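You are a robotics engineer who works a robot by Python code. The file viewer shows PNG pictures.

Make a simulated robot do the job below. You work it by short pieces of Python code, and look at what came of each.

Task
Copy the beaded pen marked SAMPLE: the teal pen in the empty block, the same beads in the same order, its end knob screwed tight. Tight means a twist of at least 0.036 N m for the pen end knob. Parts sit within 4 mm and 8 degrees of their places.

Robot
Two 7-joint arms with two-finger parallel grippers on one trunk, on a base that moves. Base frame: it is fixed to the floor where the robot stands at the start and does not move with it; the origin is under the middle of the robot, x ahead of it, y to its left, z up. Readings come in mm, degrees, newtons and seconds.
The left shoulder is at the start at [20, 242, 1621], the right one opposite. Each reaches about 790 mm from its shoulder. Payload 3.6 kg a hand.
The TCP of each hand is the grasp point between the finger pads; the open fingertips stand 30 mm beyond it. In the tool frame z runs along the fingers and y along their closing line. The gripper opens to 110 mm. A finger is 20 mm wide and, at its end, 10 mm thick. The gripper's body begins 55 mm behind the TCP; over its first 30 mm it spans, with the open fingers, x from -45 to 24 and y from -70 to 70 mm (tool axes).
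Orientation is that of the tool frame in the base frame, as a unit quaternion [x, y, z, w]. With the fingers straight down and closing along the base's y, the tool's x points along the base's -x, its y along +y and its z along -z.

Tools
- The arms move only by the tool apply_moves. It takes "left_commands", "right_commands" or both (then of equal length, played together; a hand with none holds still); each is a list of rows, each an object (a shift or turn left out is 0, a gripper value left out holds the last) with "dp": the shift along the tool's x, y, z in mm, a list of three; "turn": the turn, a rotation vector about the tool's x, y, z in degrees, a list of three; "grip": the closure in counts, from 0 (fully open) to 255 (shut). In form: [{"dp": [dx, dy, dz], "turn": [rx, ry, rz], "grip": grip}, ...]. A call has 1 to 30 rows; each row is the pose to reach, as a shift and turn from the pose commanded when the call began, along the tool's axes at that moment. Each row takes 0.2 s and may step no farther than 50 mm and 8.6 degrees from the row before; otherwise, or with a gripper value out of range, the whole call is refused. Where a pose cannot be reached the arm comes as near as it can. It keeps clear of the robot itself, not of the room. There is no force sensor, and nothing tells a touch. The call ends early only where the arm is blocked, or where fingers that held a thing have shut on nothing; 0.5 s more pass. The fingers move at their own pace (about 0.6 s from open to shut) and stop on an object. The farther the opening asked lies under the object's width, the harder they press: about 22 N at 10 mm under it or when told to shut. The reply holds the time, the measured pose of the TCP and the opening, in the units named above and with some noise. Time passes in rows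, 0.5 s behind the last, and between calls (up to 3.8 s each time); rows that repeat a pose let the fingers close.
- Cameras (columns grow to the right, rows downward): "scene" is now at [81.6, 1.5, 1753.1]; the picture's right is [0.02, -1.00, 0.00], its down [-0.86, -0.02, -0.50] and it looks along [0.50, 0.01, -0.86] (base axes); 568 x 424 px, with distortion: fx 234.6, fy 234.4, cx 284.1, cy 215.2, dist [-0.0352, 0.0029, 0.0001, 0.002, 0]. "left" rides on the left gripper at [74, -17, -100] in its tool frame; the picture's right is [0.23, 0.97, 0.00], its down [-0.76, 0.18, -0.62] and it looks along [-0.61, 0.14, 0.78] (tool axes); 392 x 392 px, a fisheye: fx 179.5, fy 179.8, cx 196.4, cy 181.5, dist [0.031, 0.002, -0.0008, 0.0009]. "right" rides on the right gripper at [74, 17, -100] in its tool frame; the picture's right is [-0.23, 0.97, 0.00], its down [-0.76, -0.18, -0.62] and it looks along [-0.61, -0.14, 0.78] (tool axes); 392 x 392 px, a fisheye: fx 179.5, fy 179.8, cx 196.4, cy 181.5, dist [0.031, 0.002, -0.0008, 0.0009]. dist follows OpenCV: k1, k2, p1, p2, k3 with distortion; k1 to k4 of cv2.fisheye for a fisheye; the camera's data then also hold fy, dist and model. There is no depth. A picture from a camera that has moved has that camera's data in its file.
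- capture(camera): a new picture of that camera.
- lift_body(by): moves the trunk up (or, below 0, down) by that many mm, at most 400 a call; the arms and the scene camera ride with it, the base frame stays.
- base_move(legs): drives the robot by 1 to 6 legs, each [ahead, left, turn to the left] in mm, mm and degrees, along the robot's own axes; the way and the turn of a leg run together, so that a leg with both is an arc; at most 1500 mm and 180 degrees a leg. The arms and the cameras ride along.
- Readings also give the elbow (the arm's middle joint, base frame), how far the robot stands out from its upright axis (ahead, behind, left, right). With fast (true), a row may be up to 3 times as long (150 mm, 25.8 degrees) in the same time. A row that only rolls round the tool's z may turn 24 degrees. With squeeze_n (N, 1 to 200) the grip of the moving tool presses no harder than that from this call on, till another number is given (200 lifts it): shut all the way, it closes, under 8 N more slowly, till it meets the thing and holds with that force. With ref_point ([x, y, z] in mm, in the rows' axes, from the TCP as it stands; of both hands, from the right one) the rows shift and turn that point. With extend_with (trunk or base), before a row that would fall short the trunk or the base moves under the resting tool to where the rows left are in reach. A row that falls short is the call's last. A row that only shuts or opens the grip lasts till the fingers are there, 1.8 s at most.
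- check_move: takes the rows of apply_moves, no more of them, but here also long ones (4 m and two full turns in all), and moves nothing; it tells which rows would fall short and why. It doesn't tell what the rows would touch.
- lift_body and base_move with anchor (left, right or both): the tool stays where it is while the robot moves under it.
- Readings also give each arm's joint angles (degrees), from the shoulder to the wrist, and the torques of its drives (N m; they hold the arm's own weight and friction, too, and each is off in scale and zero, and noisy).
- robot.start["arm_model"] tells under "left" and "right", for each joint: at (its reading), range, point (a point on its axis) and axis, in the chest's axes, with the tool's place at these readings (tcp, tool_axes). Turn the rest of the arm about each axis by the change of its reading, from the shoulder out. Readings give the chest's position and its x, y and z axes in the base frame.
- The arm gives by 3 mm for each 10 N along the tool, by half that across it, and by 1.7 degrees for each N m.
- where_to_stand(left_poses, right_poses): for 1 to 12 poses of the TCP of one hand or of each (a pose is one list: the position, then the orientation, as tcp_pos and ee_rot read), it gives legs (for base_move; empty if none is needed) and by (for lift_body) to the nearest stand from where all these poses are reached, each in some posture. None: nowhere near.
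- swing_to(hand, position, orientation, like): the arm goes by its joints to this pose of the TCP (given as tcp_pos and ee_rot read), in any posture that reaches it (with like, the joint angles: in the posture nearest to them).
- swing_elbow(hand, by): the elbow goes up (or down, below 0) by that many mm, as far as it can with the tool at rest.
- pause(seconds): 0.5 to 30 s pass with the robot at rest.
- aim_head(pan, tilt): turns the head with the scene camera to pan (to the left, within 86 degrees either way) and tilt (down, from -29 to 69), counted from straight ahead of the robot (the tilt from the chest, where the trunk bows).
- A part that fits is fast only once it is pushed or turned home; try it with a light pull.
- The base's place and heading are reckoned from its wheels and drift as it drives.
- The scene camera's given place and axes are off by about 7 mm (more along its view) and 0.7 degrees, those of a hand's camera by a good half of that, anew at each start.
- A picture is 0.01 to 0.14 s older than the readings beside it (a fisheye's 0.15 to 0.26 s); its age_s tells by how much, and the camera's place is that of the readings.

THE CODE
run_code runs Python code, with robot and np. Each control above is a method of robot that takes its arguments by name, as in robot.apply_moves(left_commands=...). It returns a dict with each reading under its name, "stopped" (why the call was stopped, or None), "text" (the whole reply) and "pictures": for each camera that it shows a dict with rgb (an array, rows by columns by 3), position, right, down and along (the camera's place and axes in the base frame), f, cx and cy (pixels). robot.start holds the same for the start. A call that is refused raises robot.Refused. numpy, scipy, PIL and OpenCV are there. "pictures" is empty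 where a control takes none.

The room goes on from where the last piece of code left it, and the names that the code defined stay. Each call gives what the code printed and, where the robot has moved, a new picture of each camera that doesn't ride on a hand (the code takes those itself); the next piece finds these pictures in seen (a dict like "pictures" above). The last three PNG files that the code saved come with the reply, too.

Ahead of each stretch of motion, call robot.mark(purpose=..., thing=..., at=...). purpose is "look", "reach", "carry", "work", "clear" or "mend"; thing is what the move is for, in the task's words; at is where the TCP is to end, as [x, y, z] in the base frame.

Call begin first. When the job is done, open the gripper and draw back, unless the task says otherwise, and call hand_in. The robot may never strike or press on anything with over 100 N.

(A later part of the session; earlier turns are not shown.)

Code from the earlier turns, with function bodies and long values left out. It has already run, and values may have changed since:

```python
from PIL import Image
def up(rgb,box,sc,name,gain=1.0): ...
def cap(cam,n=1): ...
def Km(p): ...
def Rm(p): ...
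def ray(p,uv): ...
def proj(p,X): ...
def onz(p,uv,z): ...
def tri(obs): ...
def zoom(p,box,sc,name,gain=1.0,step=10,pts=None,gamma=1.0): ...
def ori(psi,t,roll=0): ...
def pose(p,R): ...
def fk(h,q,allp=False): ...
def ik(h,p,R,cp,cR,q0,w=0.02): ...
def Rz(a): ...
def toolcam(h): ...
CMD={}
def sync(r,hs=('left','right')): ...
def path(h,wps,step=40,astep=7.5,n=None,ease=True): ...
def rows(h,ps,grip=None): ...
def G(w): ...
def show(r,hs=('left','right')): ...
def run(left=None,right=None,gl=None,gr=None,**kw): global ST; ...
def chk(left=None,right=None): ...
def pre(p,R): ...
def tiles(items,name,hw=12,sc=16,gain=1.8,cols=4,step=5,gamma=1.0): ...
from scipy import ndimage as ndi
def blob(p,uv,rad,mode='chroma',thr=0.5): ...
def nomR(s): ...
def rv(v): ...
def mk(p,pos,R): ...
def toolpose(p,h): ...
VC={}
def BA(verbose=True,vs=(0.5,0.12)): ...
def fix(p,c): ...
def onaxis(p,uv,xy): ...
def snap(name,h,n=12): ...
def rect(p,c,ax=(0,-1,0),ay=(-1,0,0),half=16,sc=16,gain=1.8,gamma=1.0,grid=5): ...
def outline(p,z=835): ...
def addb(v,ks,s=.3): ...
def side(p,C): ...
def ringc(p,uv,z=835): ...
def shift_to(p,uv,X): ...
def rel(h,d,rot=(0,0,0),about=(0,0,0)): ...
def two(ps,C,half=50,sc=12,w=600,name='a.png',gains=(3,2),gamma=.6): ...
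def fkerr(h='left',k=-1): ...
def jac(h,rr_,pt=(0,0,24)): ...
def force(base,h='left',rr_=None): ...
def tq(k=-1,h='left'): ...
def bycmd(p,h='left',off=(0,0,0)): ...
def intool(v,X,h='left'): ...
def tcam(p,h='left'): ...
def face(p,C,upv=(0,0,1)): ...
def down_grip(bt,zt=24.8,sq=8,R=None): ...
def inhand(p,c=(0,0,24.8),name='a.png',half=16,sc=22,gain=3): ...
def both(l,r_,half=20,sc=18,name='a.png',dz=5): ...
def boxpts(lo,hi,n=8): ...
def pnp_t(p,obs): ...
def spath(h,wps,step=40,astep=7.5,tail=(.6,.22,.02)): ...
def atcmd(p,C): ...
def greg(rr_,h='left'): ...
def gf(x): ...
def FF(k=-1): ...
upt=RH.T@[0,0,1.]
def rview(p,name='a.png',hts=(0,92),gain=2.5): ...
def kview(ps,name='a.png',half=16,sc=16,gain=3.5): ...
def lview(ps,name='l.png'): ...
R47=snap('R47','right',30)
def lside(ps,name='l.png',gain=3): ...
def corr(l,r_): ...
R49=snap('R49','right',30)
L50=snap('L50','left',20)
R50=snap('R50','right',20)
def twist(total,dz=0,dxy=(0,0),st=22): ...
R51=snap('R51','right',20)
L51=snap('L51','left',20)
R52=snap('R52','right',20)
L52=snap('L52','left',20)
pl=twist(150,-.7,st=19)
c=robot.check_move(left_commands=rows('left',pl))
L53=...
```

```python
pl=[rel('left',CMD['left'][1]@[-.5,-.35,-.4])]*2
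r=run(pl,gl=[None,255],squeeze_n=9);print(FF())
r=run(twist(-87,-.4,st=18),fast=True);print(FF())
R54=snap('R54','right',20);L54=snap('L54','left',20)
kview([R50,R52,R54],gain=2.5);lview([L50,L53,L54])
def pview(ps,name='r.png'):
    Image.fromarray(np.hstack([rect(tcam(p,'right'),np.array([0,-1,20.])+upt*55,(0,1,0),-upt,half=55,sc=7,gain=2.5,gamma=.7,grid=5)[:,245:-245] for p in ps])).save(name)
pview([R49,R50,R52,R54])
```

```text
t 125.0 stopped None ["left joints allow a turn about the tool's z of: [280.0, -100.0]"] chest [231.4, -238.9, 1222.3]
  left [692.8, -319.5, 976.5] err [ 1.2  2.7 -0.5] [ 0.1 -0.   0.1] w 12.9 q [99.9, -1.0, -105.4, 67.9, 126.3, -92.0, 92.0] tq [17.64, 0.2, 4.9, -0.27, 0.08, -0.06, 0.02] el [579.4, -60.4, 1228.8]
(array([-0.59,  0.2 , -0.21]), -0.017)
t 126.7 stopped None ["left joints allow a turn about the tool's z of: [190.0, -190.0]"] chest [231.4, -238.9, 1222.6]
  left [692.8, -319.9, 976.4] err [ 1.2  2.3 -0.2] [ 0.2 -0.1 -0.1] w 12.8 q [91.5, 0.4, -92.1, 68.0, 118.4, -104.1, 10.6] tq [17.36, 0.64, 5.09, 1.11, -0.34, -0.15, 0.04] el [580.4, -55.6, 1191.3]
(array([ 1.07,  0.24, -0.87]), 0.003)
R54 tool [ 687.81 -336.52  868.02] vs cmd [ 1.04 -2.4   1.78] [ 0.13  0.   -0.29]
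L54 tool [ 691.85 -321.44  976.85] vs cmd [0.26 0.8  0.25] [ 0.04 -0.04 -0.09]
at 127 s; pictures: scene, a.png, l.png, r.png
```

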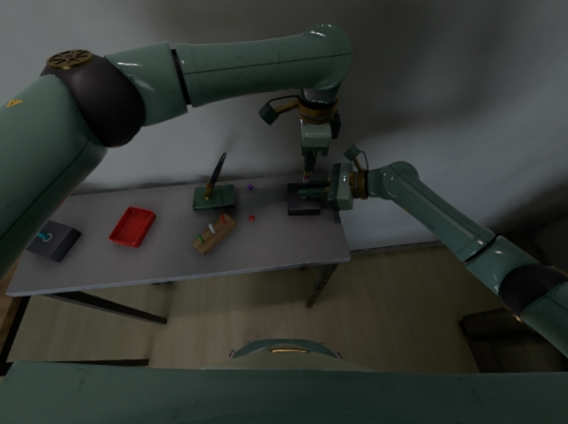

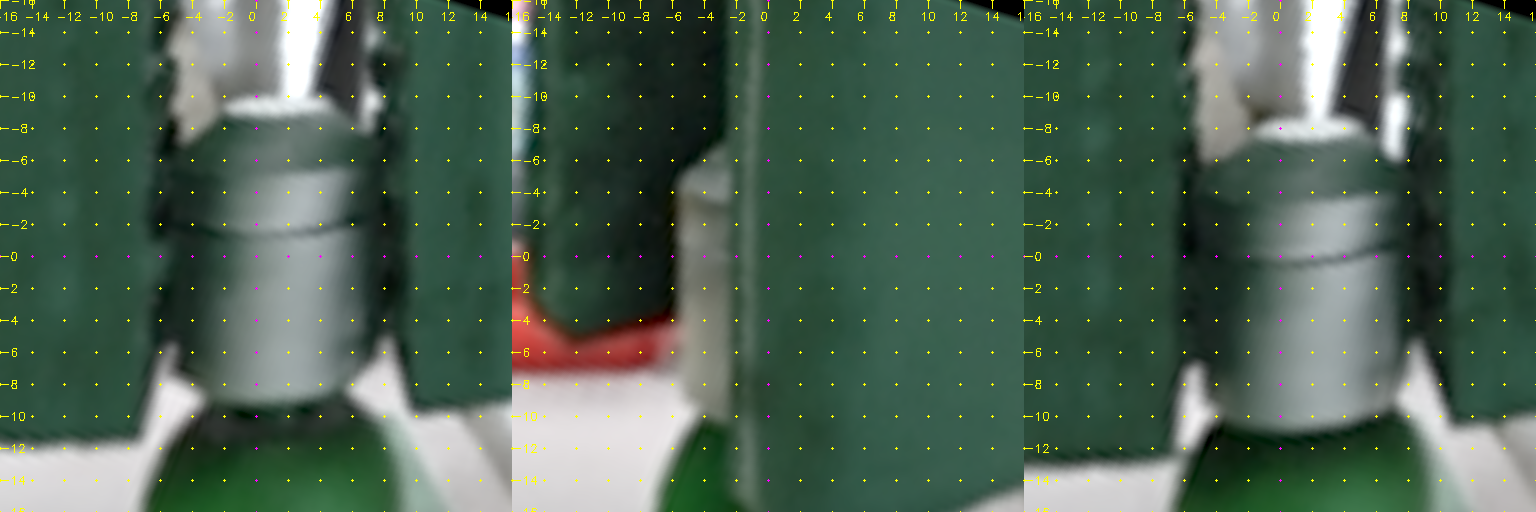

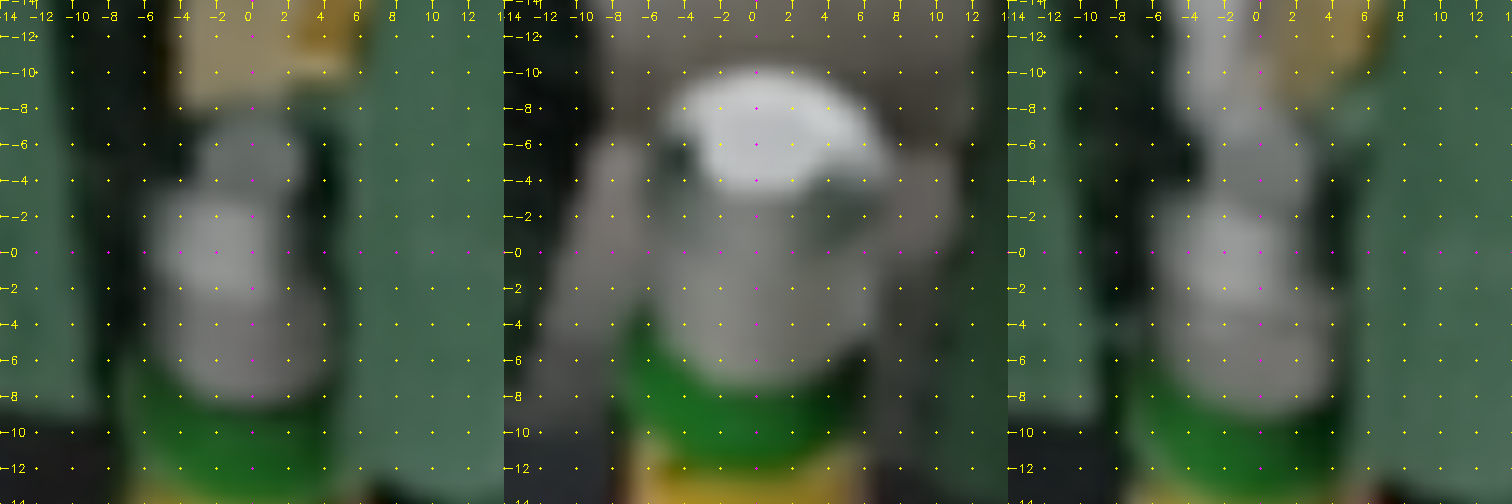

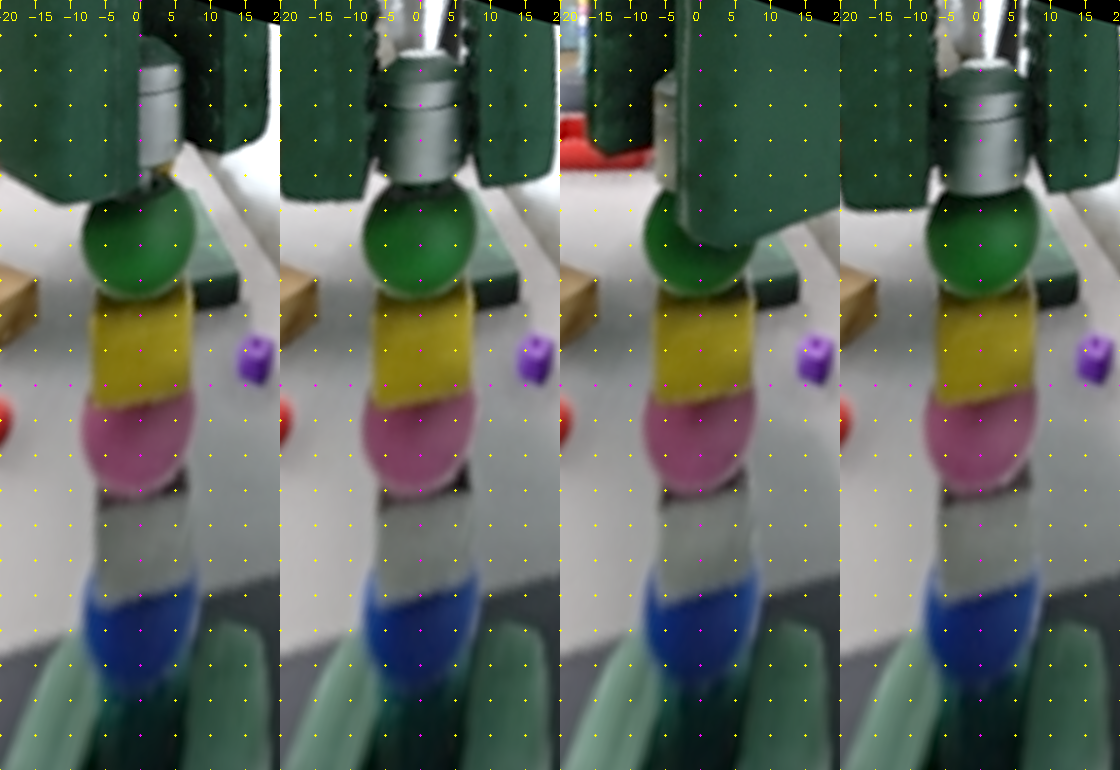

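```python
def kh(p):
    im=rect(tcam(p,'right'),np.array([0,-2,20.])+upt*93,(0,1,0),-upt,half=30,sc=20,gain=None);g=(np.arange(im.shape[0])+.5)/20-30
    cols=(g>-.5)&(g<3.5);pr=im[:,cols].mean(1);l=ndi.gaussian_filter1d(pr.mean(1),3)
    def pk(s,a,b): m=(g>a)&(g<b);w=np.clip(s[m]-.5*s[m].max(),0,None);return float((g[m]*w).sum()/w.sum())
    gr=pk(ndi.gaussian_filter1d(l,25)-l,-2,3);bot=pk(-np.gradient(ndi.gaussian_filter1d(pr[:,2],4)),7.5,13.5);yb=pk(np.gradient(ndi.gaussian_filter1d(pr[:,0],6)),22,29)
    return dict(groove=round(gr,2),bottom=round(bot,2),bead=round(yb,2),rel=round(yb-gr,2))
print(kh(R50),kh(R54))
T7=[]
def cycle(sq,name):
    r=run(twist(-63,-.15,st=18),fast=True);print(FF());T7.append(FF()[1])
    r=run([rel('left',[0,0,0])],gl=G(22))
    r=run(twist(150,0,st=19),fast=True)
    r=run([rel('left',[0,0,0])],gl=255,squeeze_n=sq)
    r=run(twist(-87,-.2,st=18),fast=True);print(FF());T7.append(FF()[1])
    p=snap(name,'right',30);print(kh(p));return p
R55=cycle(9,'R55');kview([R50,R54,R55],gain=2.5);pview([R50,R54,R55])
```

```text
{'groove': -1.31, 'bottom': 9.02, 'bead': 27.35, 'rel': 28.66} {'groove': 0.47, 'bottom': 10.72, 'bead': 26.85, 'rel': 26.38}
t 128.4 stopped None ["left joints allow a turn about the tool's z of: [130.0, -250.0]"] chest [231.4, -238.8, 1222.6]
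  left [693.1, -319.7, 976.3] err [ 1.5  2.5 -0.1] [ 0.1  0.1 -0.1] w 12.8 q [85.7, 0.0, -83.0, 67.6, 114.2, -112.9, -49.2] tq [17.96, -0.5, 4.58, 1.8, -0.28, -0.05, 0.02] el [578.0, -56.5, 1160.6]
(array([ 1.11, -0.2 , -1.86]), -0.017)
t 128.9 stopped None ["left joints allow a turn about the tool's z of: [130.0, -250.0]"] chest [231.5, -239.0, 1222.5]
  left [692.4, -320.7, 975.9] err [ 0.8  1.5 -0.5] [ 0.2  0.2 -0.1] w 21.6 q [85.7, -0.1, -83.0, 67.4, 114.2, -112.9, -49.3] tq [17.51, -0.95, 5.18, 2.24, -0.12, -0.02, 0.01] el [575.0, -54.5, 1162.8]
t 131.5 stopped None ["left joints allow a turn about the tool's z of: [280.0, -100.0]"] chest [231.5, -238.9, 1222.3]
  left [691.1, -320.8, 975.9] err [-0.5  1.4 -0.5] [ 0.1 -0.1  0.1] w 21.6 q [100.4, -0.9, -106.2, 68.3, 126.4, -91.0, 91.9] tq [17.76, 1.19, 4.95, -0.21, -0.12, 0.02, 0.05] el [580.6, -59.9, 1230.2]
t 132.8 stopped None ["left joints allow a turn about the tool's z of: [280.0, -100.0]"] chest [231.4, -238.9, 1222.3]
  left [691.6, -321.0, 976.0] err [ 0.   1.2 -0.4] [ 0.2 -0.   0.3] w 12.7 q [100.3, -1.2, -106.2, 67.7, 126.7, -91.4, 91.7] tq [18.78, 0.99, 4.93, 0.0, 0.09, -0.06, 0.05] el [581.7, -61.5, 1231.2]
t 134.6 stopped None ["left joints allow a turn about the tool's z of: [190.0, -190.0]"] chest [231.7, -239.1, 1222.3]
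  left [691.6, -321.1, 975.9] err [ 0.   1.1 -0.3] [ 0.3 -0.  -0.3] w 12.7 q [91.1, 0.3, -91.6, 67.8, 118.2, -104.8, 10.8] tq [17.35, 0.49, 4.91, 1.07, -0.39, 0.07, -0.01] el [579.6, -53.2, 1188.1]
(array([ 1.82, -1.06, -2.22]), -0.047)
R55 tool [ 687.78 -336.51  868.  ] vs cmd [ 1.   -2.4   1.77] [ 0.03  0.09 -0.33]
{'groove': 0.86, 'bottom': 11.18, 'bead': 27.38, 'rel': 26.52}
at 135 s; pictures: scene, a.png, r.png
```

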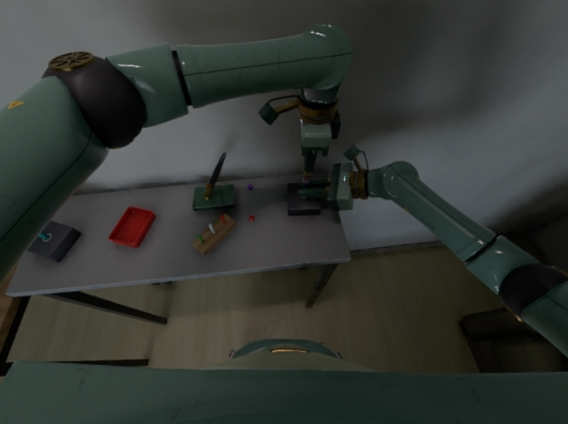

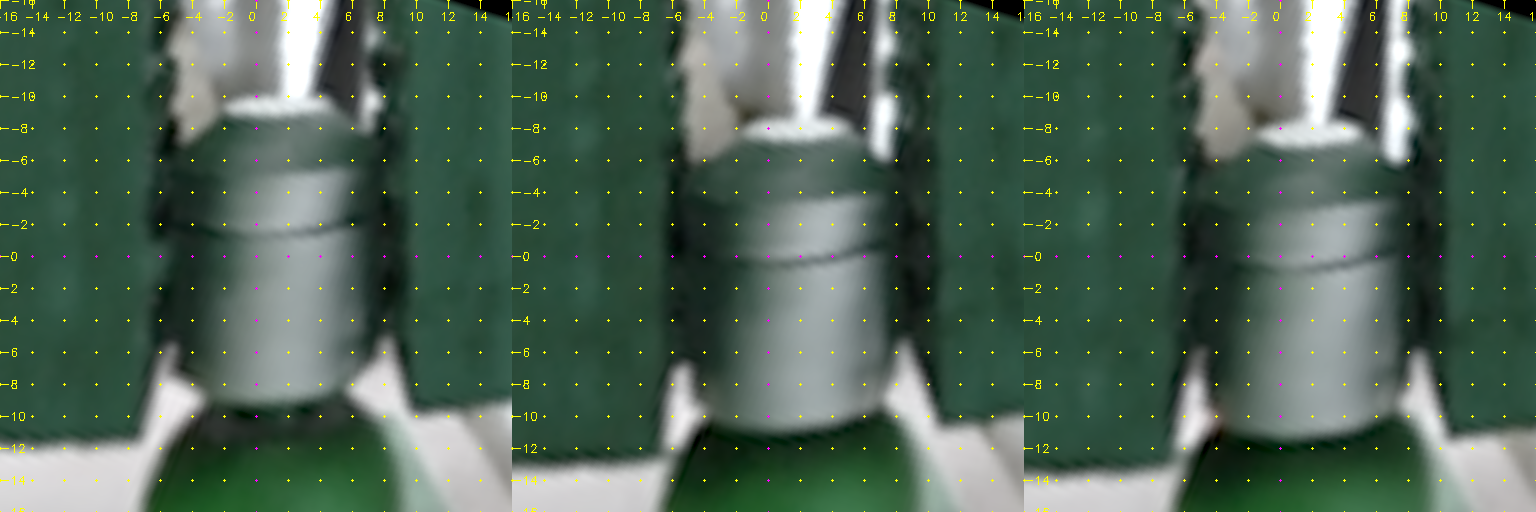

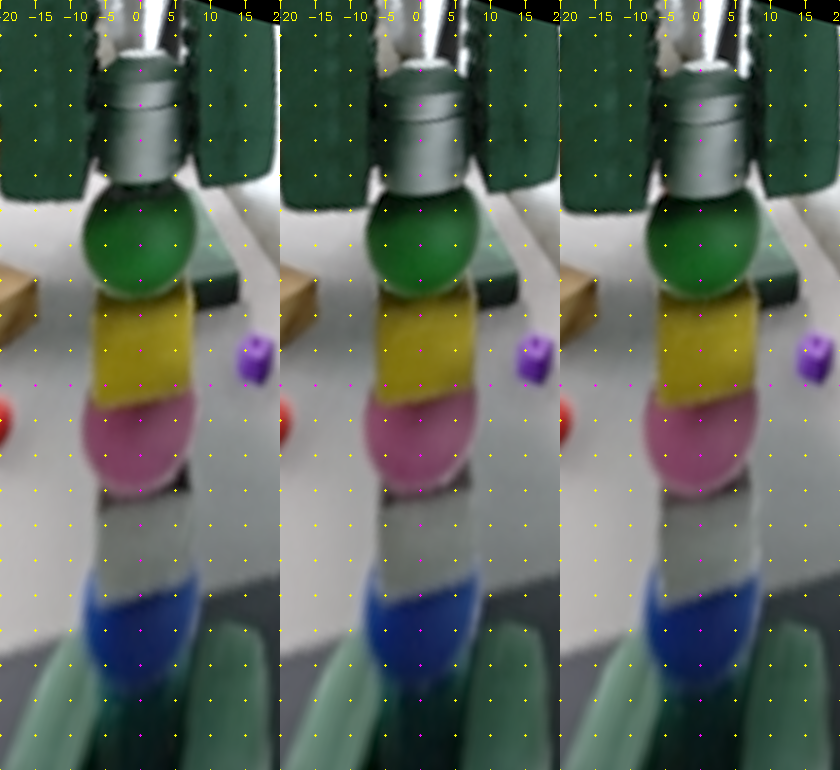

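```python
def edges(p):
    im=rect(tcam(p,'right'),np.array([0,-.7,20.])+upt*60,(0,1,0),-upt,half=50,sc=10,gain=None);g=(np.arange(im.shape[0])+.5)/10-50
    pr=im[:,np.abs(g)<2].mean(1);h=60-g;n=pr/pr.sum(1)[:,None]
    def pk(s,a,b): m=(h>a)&(h<b);w=np.clip(s[m]-.4*s[m].max(),0,None);return round(float((h[m]*w).sum()/w.sum()),2)
    D=lambda s:np.gradient(ndi.gaussian_filter1d(s,3));l=pr.mean(1)
    return dict(top=pk(-D(l),98,104),groove=pk(ndi.gaussian_filter1d(l,12)-ndi.gaussian_filter1d(l,1.5),90,95.5),bot=pk(-D(pr[:,2]),79,86),gy=pk(D(n[:,0]),62,70),yp=pk(D(n[:,2]),48,57),pw=pk(-D(n[:,0]),36,43),wb=pk(-D(pr[:,0]),21,28))
for k in('R44','R47','R49','R50','R51','R52','R54','R55'): print(k,edges(VC[k]))
Image.fromarray(np.hstack([rect(tcam(p,'right'),np.array([0,-.7,20.])+upt*80,(0,1,0),-upt,half=12,sc=20,gain=3.5,gamma=.6,grid=2) for p in (R47,R54,R55)])).save('a.png')
```

```text
R44 {'top': 100.68, 'groove': 90.16, 'bot': 84.08, 'gy': 67.6, 'yp': 52.32, 'pw': 39.56, 'wb': 24.81}
R47 {'top': 100.23, 'groove': 92.99, 'bot': 84.12, 'gy': 67.62, 'yp': 52.24, 'pw': 39.61, 'wb': 24.82}
R49 {'top': 101.24, 'groove': 90.83, 'bot': 83.78, 'gy': 67.56, 'yp': 52.26, 'pw': 39.53, 'wb': 24.81}
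R50 {'top': 101.82, 'groove': 94.28, 'bot': 83.97, 'gy': 67.66, 'yp': 52.24, 'pw': 39.68, 'wb': 24.89}
R51 {'top': 100.82, 'groove': 93.67, 'bot': 82.36, 'gy': 67.77, 'yp': 52.77, 'pw': 39.86, 'wb': 25.21}
R52 {'top': 100.78, 'groove': 94.37, 'bot': 85.38, 'gy': 67.83, 'yp': 52.67, 'pw': 39.74, 'wb': 25.22}
R54 {'top': 100.26, 'groove': 92.51, 'bot': 82.28, 'gy': 67.99, 'yp': 52.71, 'pw': 39.58, 'wb': 25.11}
R55 {'top': 99.9, 'groove': 92.12, 'bot': 81.81, 'gy': 67.62, 'yp': 52.39, 'pw': 39.55, 'wb': 24.88}
at 135 s; pictures: a.png
```

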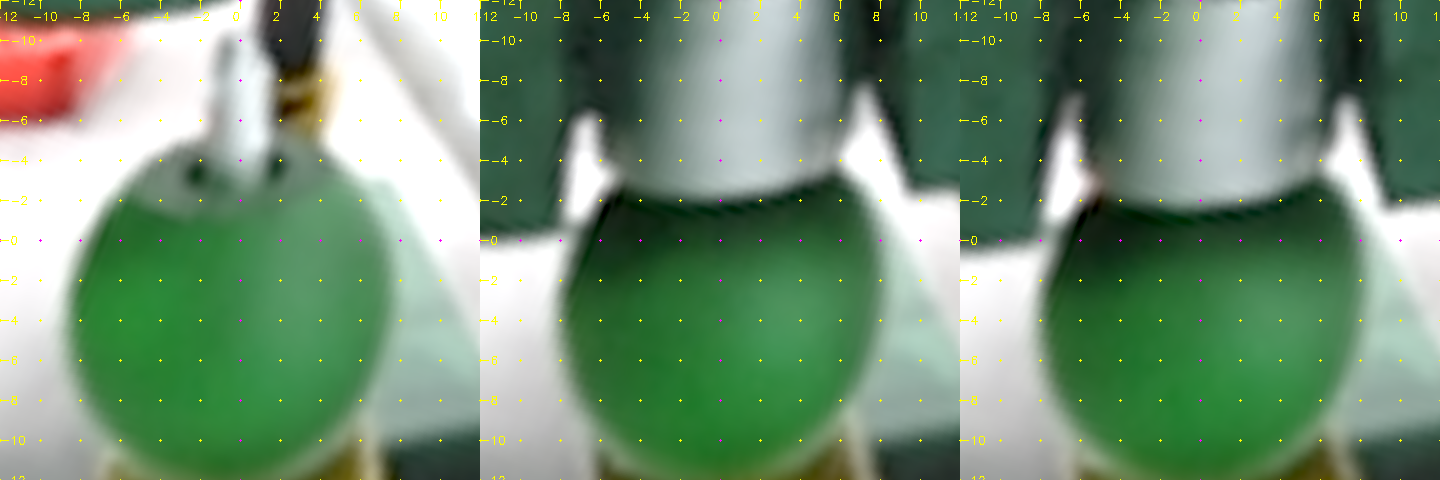

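```python
r=run(twist(-48,0.1,st=18),fast=True);print(FF())
r=run([rel('left',[0,0,0])],gl=G(28))
R56=snap('R56','right',40);L56=snap('L56','left',10)
pl=twist(195,0,st=19);c=robot.check_move(left_commands=rows('left',pl));print(c['text'],len(pl))
pl=twist(180,0,st=19);c=robot.check_move(left_commands=rows('left',pl));print(c['text'],len(pl))
kview([R52,R55,R56],gain=2.5);lview([L52,L56]);print(edges(R56))
```

```text
t 135.8 stopped None ["left joints allow a turn about the tool's z of: [140.0, -240.0]"] chest [231.7, -239.1, 1222.2]
  left [692.1, -320.7, 976.5] err [0.5 1.5 0.2] [0.3 0.3 0.1] w 12.7 q [87.6, 0.1, -85.9, 67.6, 115.7, -110.2, -35.0] tq [17.52, -0.64, 5.16, 1.34, -0.31, -0.08, 0.03] el [576.8, -53.6, 1173.8]
(array([ 1.28, -0.34, -0.91]), -0.007)
t 136.4 stopped None ["left joints allow a turn about the tool's z of: [140.0, -240.0]"] chest [231.8, -239.1, 1222.2]
  left [692.2, -320.9, 976.3] err [ 0.6  1.3 -0. ] [ 0.3 -0.1  0.2] w 28.7 q [87.6, 0.2, -86.0, 68.0, 115.2, -110.0, -34.8] tq [18.44, -0.95, 5.26, 1.67, -0.02, -0.1, 0.02] el [576.8, -53.6, 1173.8]
R56 tool [ 686.02 -334.34  867.12] vs cmd [-0.75 -0.22  0.89] [-0.14 -0.08 -0.25]
L56 tool [ 692.63 -321.64  975.75] vs cmd [ 1.04  0.6  -0.6 ] [ 0.2  -0.17  0.1 ]
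left hand would fall short: row 11, 12, 13 (row 11: joint 6, 7 at its end (1 is at the shoulder); short by 1.0 mm and 25.0 degrees; another posture of the arm reaches the last pose; with extend_with the robot looks for a place from which the rows are in reach) 13
every row is in reach 12
{'top': 99.9, 'groove': 94.16, 'bot': 81.86, 'gy': 67.65, 'yp': 52.37, 'pw': 39.5, 'wb': 24.98}
at 136 s; pictures: scene, a.png, l.png
```

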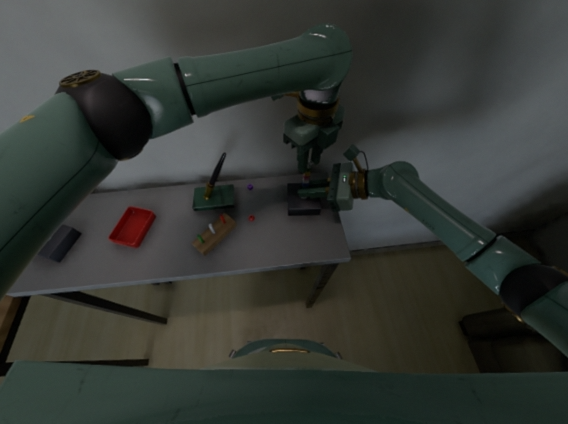

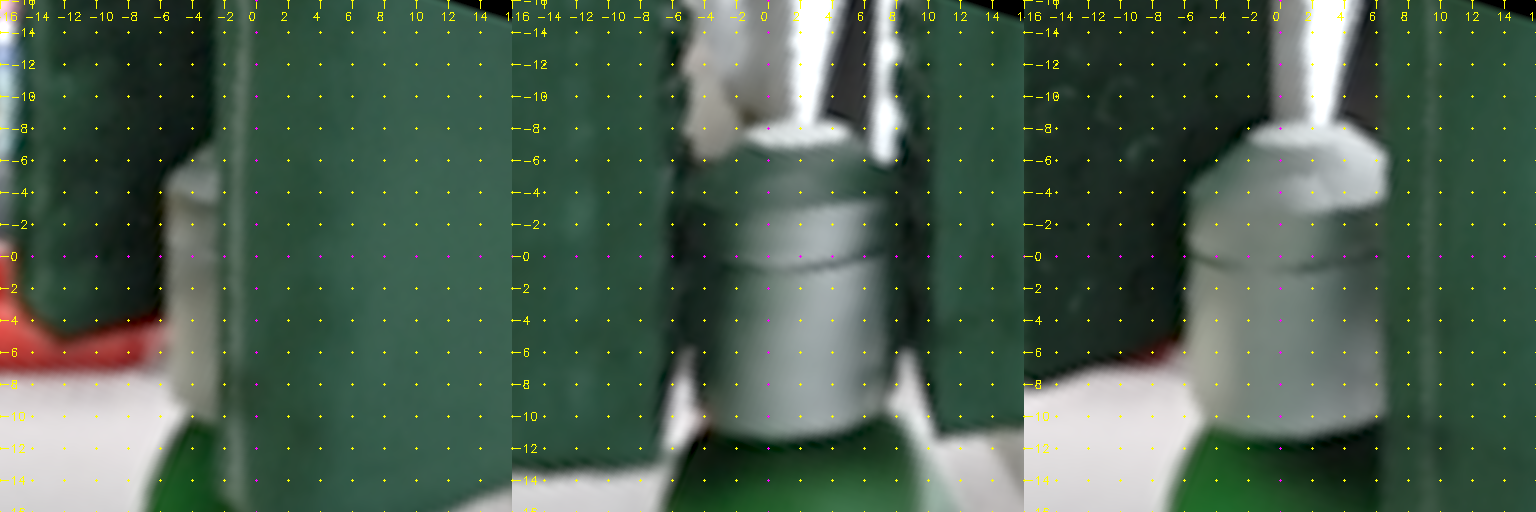

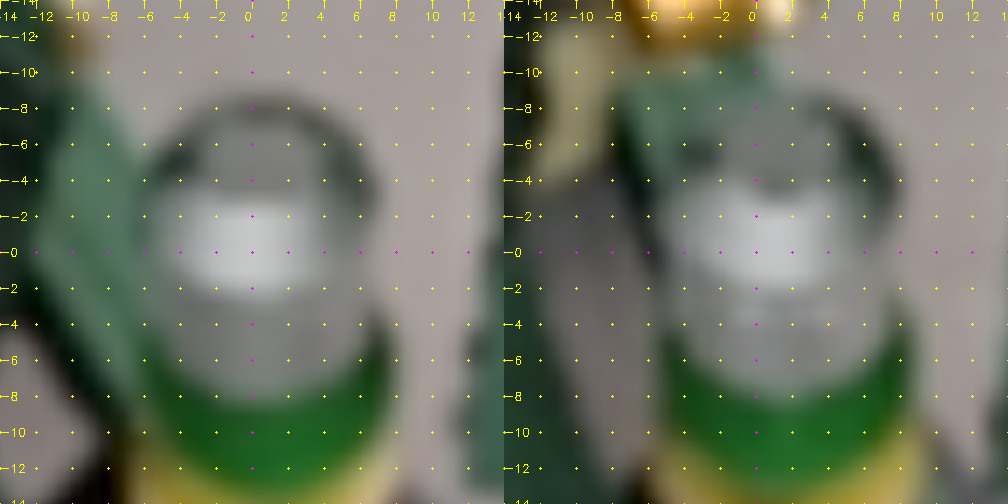

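```python
def cyc(sq,name,ang=180,dz=-.25):
    p=CMD['left'][0]
    r=run(twist(ang,0,(691.7-p[0],-322.2-p[1]),st=19),fast=True)
    assert r['stopped'] is None and 'short' not in r['text'] and 'out of reach' not in r['text']
    l=snap('L'+name,'left',8)
    r=run([rel('left',[0,0,0])],gl=255,squeeze_n=sq);f0=FF()
    r=run(twist(-ang,dz,(-.7,.7),st=19),fast=True);f1=FF()
    r=run([rel('left',[0,0,0])],gl=G(28));print('>>>',f0,f1,FF())
    p=snap('R'+name,'right',40);print('>>>',edges(p));return l,p
L57,R57=cyc(9,'57')
e0,e1=edges(R56),edges(R57)
kview([R56,R57],gain=2.5);lview([L56,L57]);pview([R56,R57])
```

```text
t 139.9 stopped None ["left joints allow a turn about the tool's z of: [320.0, -60.0]"] chest [232.4, -238.9, 1221.8]
  left [690.8, -321.6, 975.0] err [-0.9  0.6 -1.3] [ 0.1  0.  -0.2] w 28.7 q [104.2, -2.7, -113.0, 67.7, 131.2, -85.4, 132.9] tq [17.73, 0.85, 4.6, -0.79, -0.09, 0.01, 0.05] el [576.7, -70.8, 1247.8]
L57 tool [ 692.61 -320.53  975.87] vs cmd [ 0.91  1.67 -0.48] [ 0.28  0.13 -0.26]
t 141.6 stopped None ["left joints allow a turn about the tool's z of: [320.0, -60.0]"] chest [232.4, -239.1, 1221.8]
  left [690.5, -321.4, 975.3] err [-1.2  0.8 -1. ] [0.2 0.2 0.1] w 12.4 q [104.3, -2.6, -113.0, 67.9, 131.2, -85.3, 133.3] tq [19.07, 1.63, 5.27, -0.77, -0.02, 0.11, 0.05] el [576.7, -70.8, 1247.8]
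t 144.3 stopped None ["left joints allow a turn about the tool's z of: [140.0, -240.0]"] chest [232.6, -238.9, 1221.8]
  left [691.7, -320.0, 975.9] err [ 0.7  1.5 -0.2] [0.4 0.  0.1] w 12.4 q [87.0, 0.4, -85.6, 68.4, 115.0, -110.4, -34.5] tq [18.22, -1.07, 5.62, 1.75, 0.01, -0.03, 0.01] el [580.7, -56.3, 1167.9]
t 144.9 stopped None ["left joints allow a turn about the tool's z of: [140.0, -240.0]"] chest [232.4, -238.9, 1221.8]
  left [691.3, -320.2, 976.4] err [0.3 1.3 0.3] [0.4 0.  0.1] w 28.5 q [87.1, 0.4, -85.6, 68.5, 115.1, -110.5, -34.4] tq [18.16, -0.68, 5.16, 1.83, -0.05, -0.06, 0.06] el [579.5, -54.1, 1171.7]
>>> (array([-0.01, -0.55,  1.98]), 0.013) (array([-0.31, -0.04,  1.2 ]), -0.027) (array([-0.15,  0.2 ,  0.09]), 0.023)
R57 tool [ 685.84 -334.47  866.82] vs cmd [-0.94 -0.36  0.58] [-0.05 -0.11 -0.3 ]
>>> {'top': 99.77, 'groove': 94.81, 'bot': 81.75, 'gy': 67.68, 'yp': 52.83, 'pw': 39.78, 'wb': 25.0}
at 145 s; pictures: scene, a.png, l.png, r.png
```

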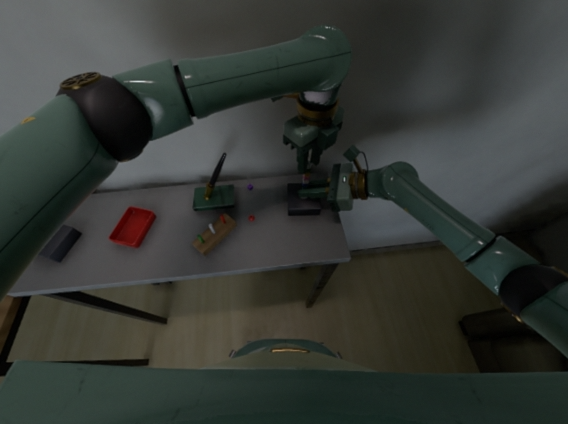

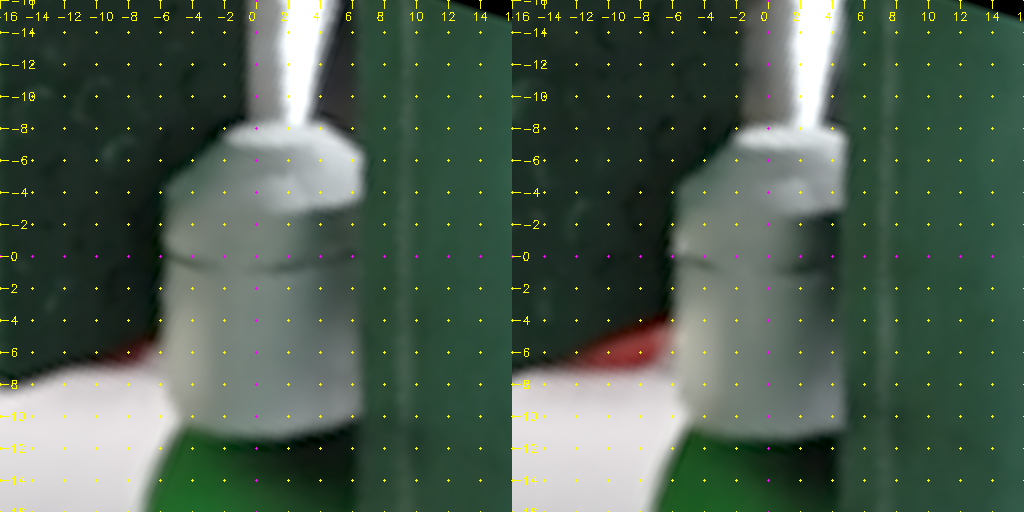

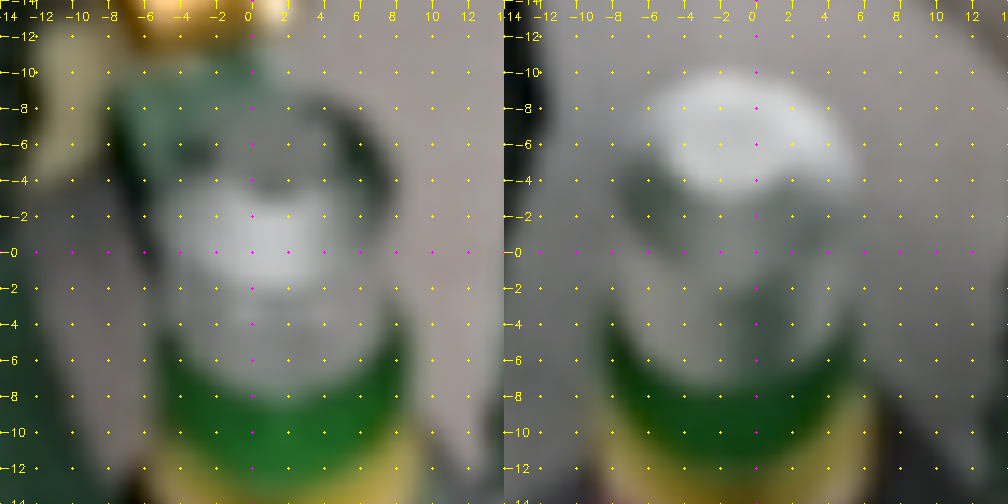

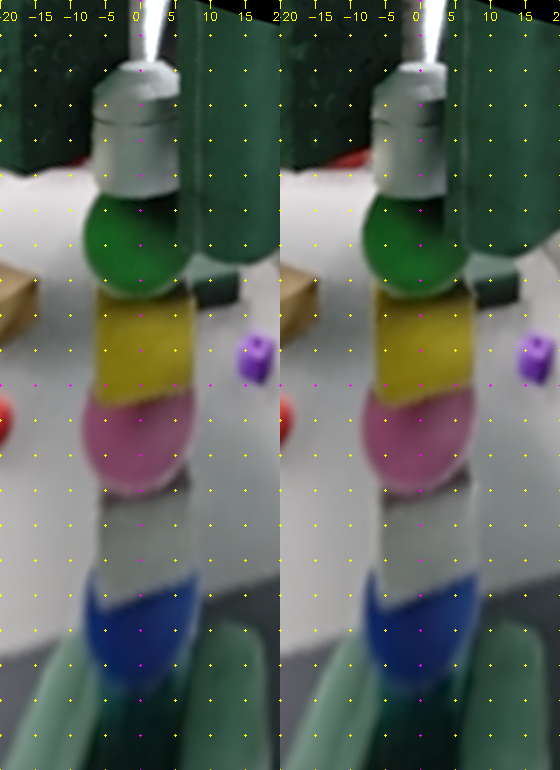

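```python
def cyc(sq,name,ang=180,dz=-.25):
    p=CMD['left'][0]
    r=run(twist(ang,0,(691.0-p[0],-321.3-p[1]),st=19),fast=True)
    assert r['stopped'] is None and 'short' not in r['text'] and 'out of reach' not in r['text']
    l=snap('L'+name,'left',8)
    r=run([rel('left',[0,0,0])],gl=255,squeeze_n=sq);f0=FF()
    r=run(twist(-ang,dz,st=19),fast=True);f1=FF()
    snap('Q'+name,'right',20)
    r=run([rel('left',[0,0,0])],gl=G(28));print('>>>',f0,f1,FF())
    p=snap('R'+name,'right',40);print('>>>',edges(p));return l,p
L58,R58=cyc(9,'58')
kview([R56,R57,R58],gain=2.5);lview([L57,L58]);pview([R49,R56,R57,VC['Q58'],R58])
```

```text
t 147.8 stopped None ["left joints allow a turn about the tool's z of: [330.0, -60.0]"] chest [232.5, -240.1, 1220.3]
  left [691.5, -319.5, 975.7] err [ 0.5  1.8 -0.4] [ 0.  -0.1  0.2] w 28.5 q [104.3, -2.1, -112.7, 68.8, 130.7, -85.4, 133.8] tq [18.04, 1.31, 4.96, -0.74, -0.09, -0.06, 0.0] el [577.3, -66.0, 1250.4]
L58 tool [ 691.34 -320.12  975.56] vs cmd [ 0.34  1.18 -0.54] [0.2  0.05 0.14]
t 149.2 stopped None ["left joints allow a turn about the tool's z of: [330.0, -60.0]"] chest [232.5, -240.1, 1220.3]
  left [690.9, -317.9, 976.6] err [-0.1  3.4  0.5] [0.  0.  0.2] w 12.6 q [104.3, -2.1, -112.6, 68.6, 130.9, -85.6, 133.8] tq [17.33, 1.07, 4.52, -0.14, 0.17, 0.09, 0.06] el [577.3, -66.0, 1250.4]
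t 152.0 stopped None ["left joints allow a turn about the tool's z of: [140.0, -240.0]"] chest [231.0, -239.8, 1222.0]
  left [691.1, -318.4, 976.4] err [0.1 2.9 0.6] [ 0.2  0.2 -0.2] w 12.6 q [86.9, 0.4, -85.2, 68.2, 115.1, -110.8, -34.7] tq [18.02, -0.52, 4.57, 1.39, -0.2, -0.17, 0.07] el [576.1, -55.3, 1165.6]
Q58 tool [ 686.55 -335.8   867.38] vs cmd [-0.23 -1.68  1.15] [ 0.2  -0.02 -0.29]
t 152.6 stopped None ["left joints allow a turn about the tool's z of: [140.0, -240.0]"] chest [231.1, -239.8, 1221.9]
  left [690.2, -319.2, 975.0] err [-0.8  2.1 -0.8] [-0.2  0.3 -0.1] w 28.3 q [86.7, 0.7, -85.0, 68.6, 114.8, -110.4, -34.8] tq [17.79, -0.17, 5.15, 2.19, -0.07, -0.04, 0.05] el [576.9, -51.0, 1167.0]
>>> (array([-1.06, -0.35, -1.2 ]), 0.023) (array([ 0.55,  0.63, -1.46]), 0.033) (array([-0.14,  0.17, -0.16]), 0.013)
R58 tool [ 685.7  -335.84  867.91] vs cmd [-1.08 -1.72  1.67] [ 0.12 -0.08 -0.23]
>>> {'top': 99.76, 'groove': 94.19, 'bot': 81.89, 'gy': 68.12, 'yp': 53.06, 'pw': 40.39, 'wb': 25.42}
at 153 s; pictures: scene, a.png, l.png, r.png
```

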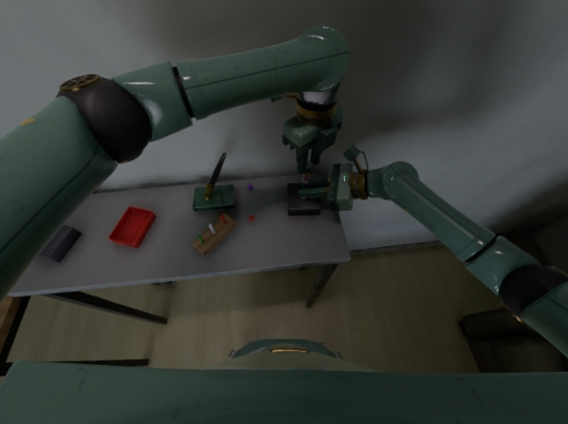

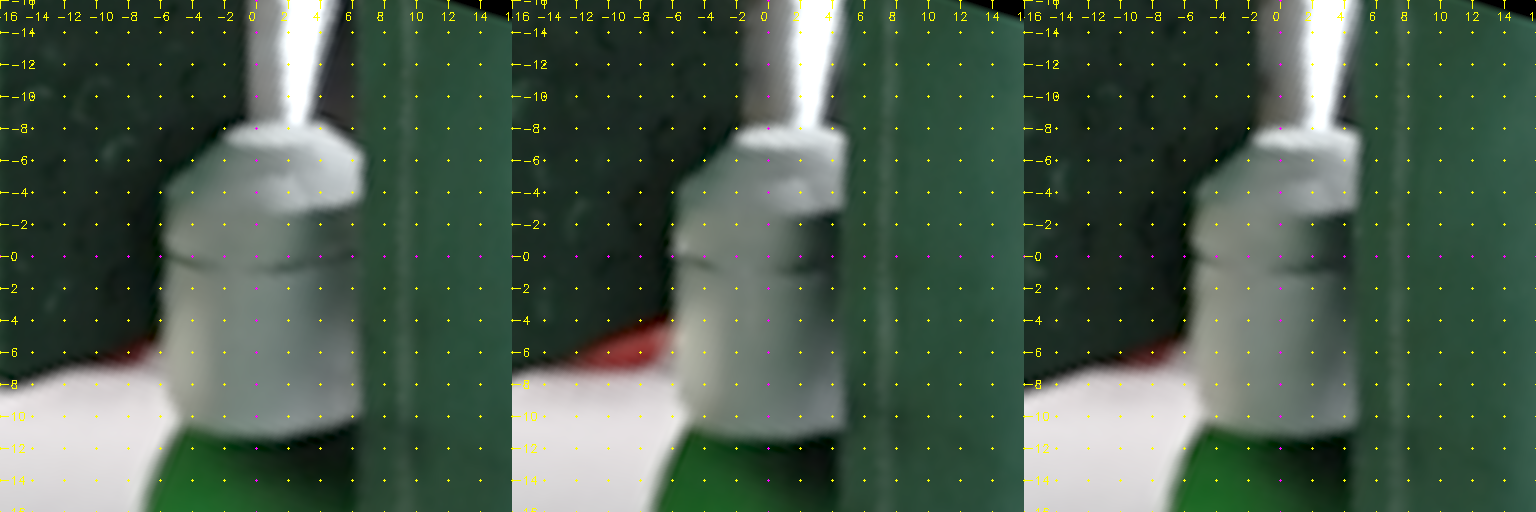

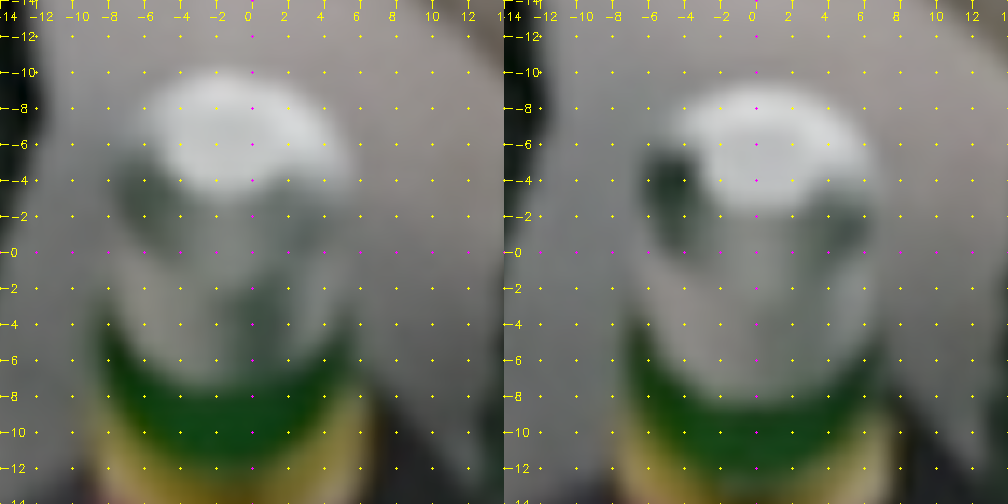

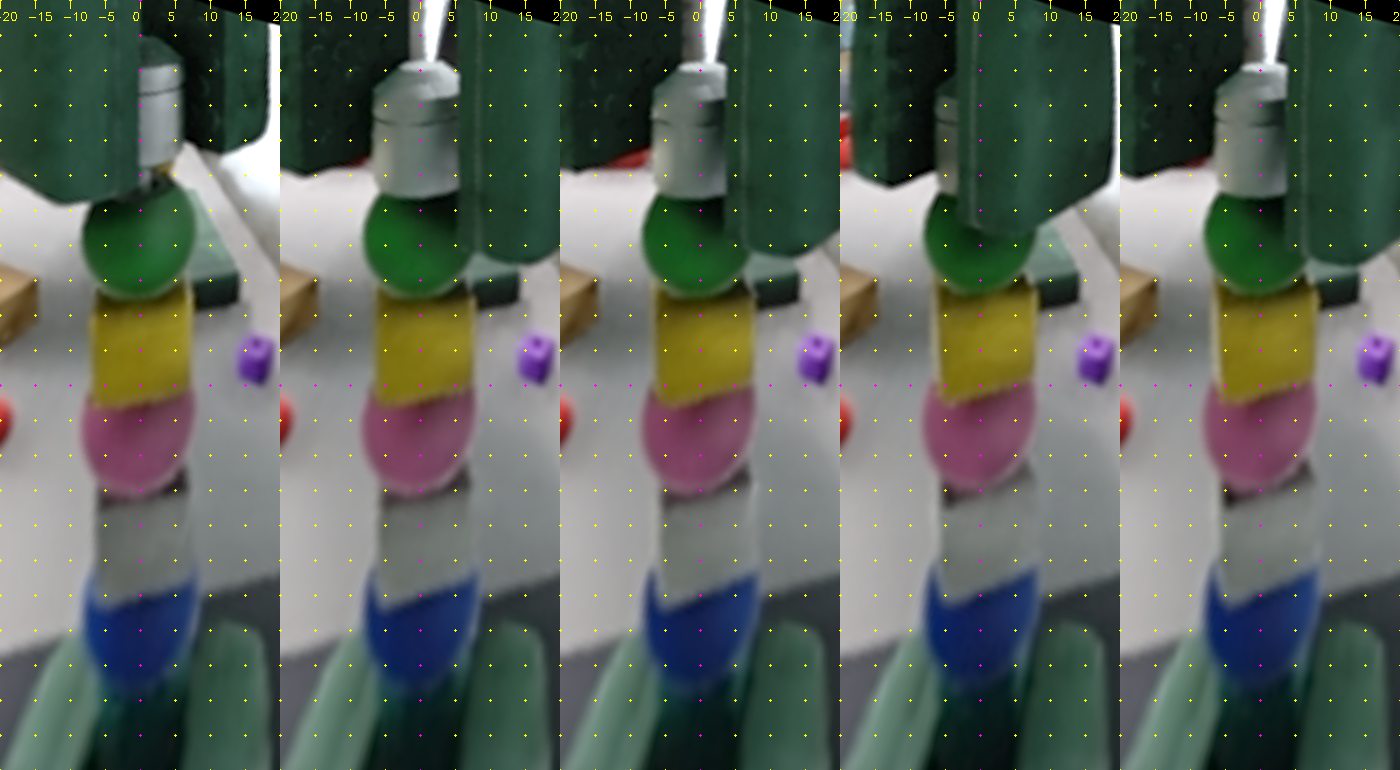

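```python
def kc(p):
    e=edges(p);s=np.mean([e['gy']-67.62,e['yp']-52.39,e['wb']-24.88]);return round((e['top']-99.9+e['bot']-81.81)/2-.72*s,2)
print([kc(VC[k]) for k in('R54','R55','R56','R57','R58')])
L59,R59=cyc(9,'59',dz=-.2);print(kc(R59))
ps=[R58,R59]
if kc(R59)-kc(R58)<-.17 and FF(-2)[1]>-.05:
    L60,R60=cyc(9,'60',dz=-.2);print(kc(R60));ps.append(R60)
kview(ps,gain=2.5);pview(ps)
```

```text
[np.float64(0.19), np.float64(0.0), np.float64(-0.0), np.float64(-0.24), np.float64(-0.44)]
t 155.4 stopped None ["left joints allow a turn about the tool's z of: [330.0, -60.0]"] chest [231.1, -239.8, 1221.8]
  left [689.8, -319.6, 974.7] err [-1.2  1.7 -1.1] [0.1 0.1 0.3] w 28.3 q [104.0, -2.0, -112.3, 68.6, 130.6, -85.6, 133.9] tq [18.12, 1.04, 4.95, -0.73, -0.02, -0.1, -0.01] el [578.6, -65.5, 1248.4]
L59 tool [ 691.7  -319.81  975.24] vs cmd [ 0.7   1.49 -0.61] [0.03 0.23 0.26]
t 157.5 stopped None ["left joints allow a turn about the tool's z of: [330.0, -60.0]"] chest [231.1, -239.8, 1221.8]
  left [690.2, -319.3, 974.6] err [-0.8  2.  -1.2] [ 0.  -0.1  0.3] w 12.3 q [104.1, -2.0, -112.3, 68.7, 130.4, -85.6, 134.0] tq [18.52, 0.99, 5.08, -1.21, -0.15, 0.02, 0.02] el [578.6, -66.7, 1248.4]
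t 160.2 stopped None ["left joints allow a turn about the tool's z of: [140.0, -240.0]"] chest [231.9, -240.0, 1220.7]
  left [691.1, -320.4, 975.0] err [ 0.1  0.9 -0.6] [0.3 0.1 0.1] w 12.3 q [86.9, 0.3, -84.9, 68.1, 115.0, -111.2, -34.6] tq [18.86, -0.7, 5.72, 1.55, -0.38, -0.08, 0.04] el [575.3, -58.3, 1168.6]
Q59 tool [ 686.4  -334.53  868.37] vs cmd [-0.37 -0.42  2.13] [ 0.18 -0.03 -0.42]
t 160.8 stopped None ["left joints allow a turn about the tool's z of: [140.0, -240.0]"] chest [232.0, -240.0, 1220.7]
  left [691.6, -320.1, 975.8] err [0.6 1.2 0.2] [0.3 0.2 0.1] w 28.7 q [86.9, 0.3, -84.9, 68.1, 115.1, -111.2, -34.4] tq [18.08, -0.48, 5.03, 2.18, -0.1, -0.02, 0.07] el [577.0, -53.6, 1167.0]
>>> (array([ 0.66, -0.39,  1.12]), -0.017) (array([ 1.64, -0.42,  1.25]), 0.003) (array([ 0.05, -0.05, -0.36]), 0.033)
R59 tool [ 687.14 -334.89  868.18] vs cmd [ 0.36 -0.77  1.95] [ 0.1  -0.14 -0.35]
>>> {'top': 99.37, 'groove': 94.51, 'bot': 81.39, 'gy': 68.04, 'yp': 52.9, 'pw': 40.24, 'wb': 25.2}
-0.78
t 163.5 stopped None ["left joints allow a turn about the tool's z of: [320.0, -60.0]"] chest [231.9, -240.0, 1220.9]
  left [691.6, -320.4, 975.4] err [ 0.6  0.9 -0.2] [ 0.2  0.1 -0. ] w 28.7 q [104.4, -2.5, -113.0, 68.0, 131.4, -85.5, 133.2] tq [18.04, 1.07, 4.8, -1.15, 0.01, -0.1, -0.01] el [577.4, -69.1, 1249.7]
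L60 tool [ 693.78 -321.78  977.4 ] vs cmd [ 2.78 -0.48  1.75] [ 0.27  0.21 -0.08]
t 165.5 stopped None ["left joints allow a turn about the tool's z of: [320.0, -60.0]"] chest [231.8, -239.9, 1221.0]
  left [690.5, -320.1, 976.6] err [-0.5  1.2  1. ] [0.3 0.1 0.1] w 12.4 q [104.5, -2.4, -113.0, 68.4, 131.2, -85.4, 133.4] tq [18.71, 1.04, 5.05, -0.86, 0.04, -0.02, 0.05] el [577.9, -66.8, 1250.0]
t 168.4 stopped None ["left joints allow a turn about the tool's z of: [150.0, -240.0]"] chest [231.4, -238.9, 1222.0]
  left [690.4, -319.7, 976.7] err [-0.6  1.6  1.3] [ 0.2  0.1 -0.3] w 12.4 q [86.5, 0.6, -84.8, 68.6, 114.6, -111.0, -34.6] tq [18.7, -0.77, 5.42, 2.12, -0.01, -0.02, 0.08] el [576.3, -52.8, 1167.5]
Q60 tool [ 686.99 -335.38  867.39] vs cmd [ 0.22 -1.26  1.15] [ 0.1  -0.16 -0.37]
t 169.3 stopped None ["left joints allow a turn about the tool's z of: [150.0, -240.0]"] chest [231.6, -238.9, 1221.9]
  left [690.6, -319.9, 976.6] err [-0.4  1.4  1.2] [ 0.2  0.1 -0.3] w 28.5 q [86.5, 0.6, -84.8, 68.5, 114.6, -111.0, -34.7] tq [17.9, -0.26, 5.14, 2.1, -0.03, -0.08, 0.03] el [576.3, -52.8, 1167.5]
>>> (array([-0.45,  0.05,  1.68]), 0.013) (array([-0.32,  0.09,  1.12]), 0.043) (array([-0.37,  0.44,  0.09]), -0.007)
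R60 tool [ 686.58 -333.78  867.47] vs cmd [-0.2   0.33  1.24] [-0.   -0.22 -0.33]
>>> {'top': 99.36, 'groove': 94.17, 'bot': 81.54, 'gy': 68.34, 'yp': 53.22, 'pw': 40.96, 'wb': 25.46}
-0.92
at 169 s; pictures: scene, a.png, r.png
```

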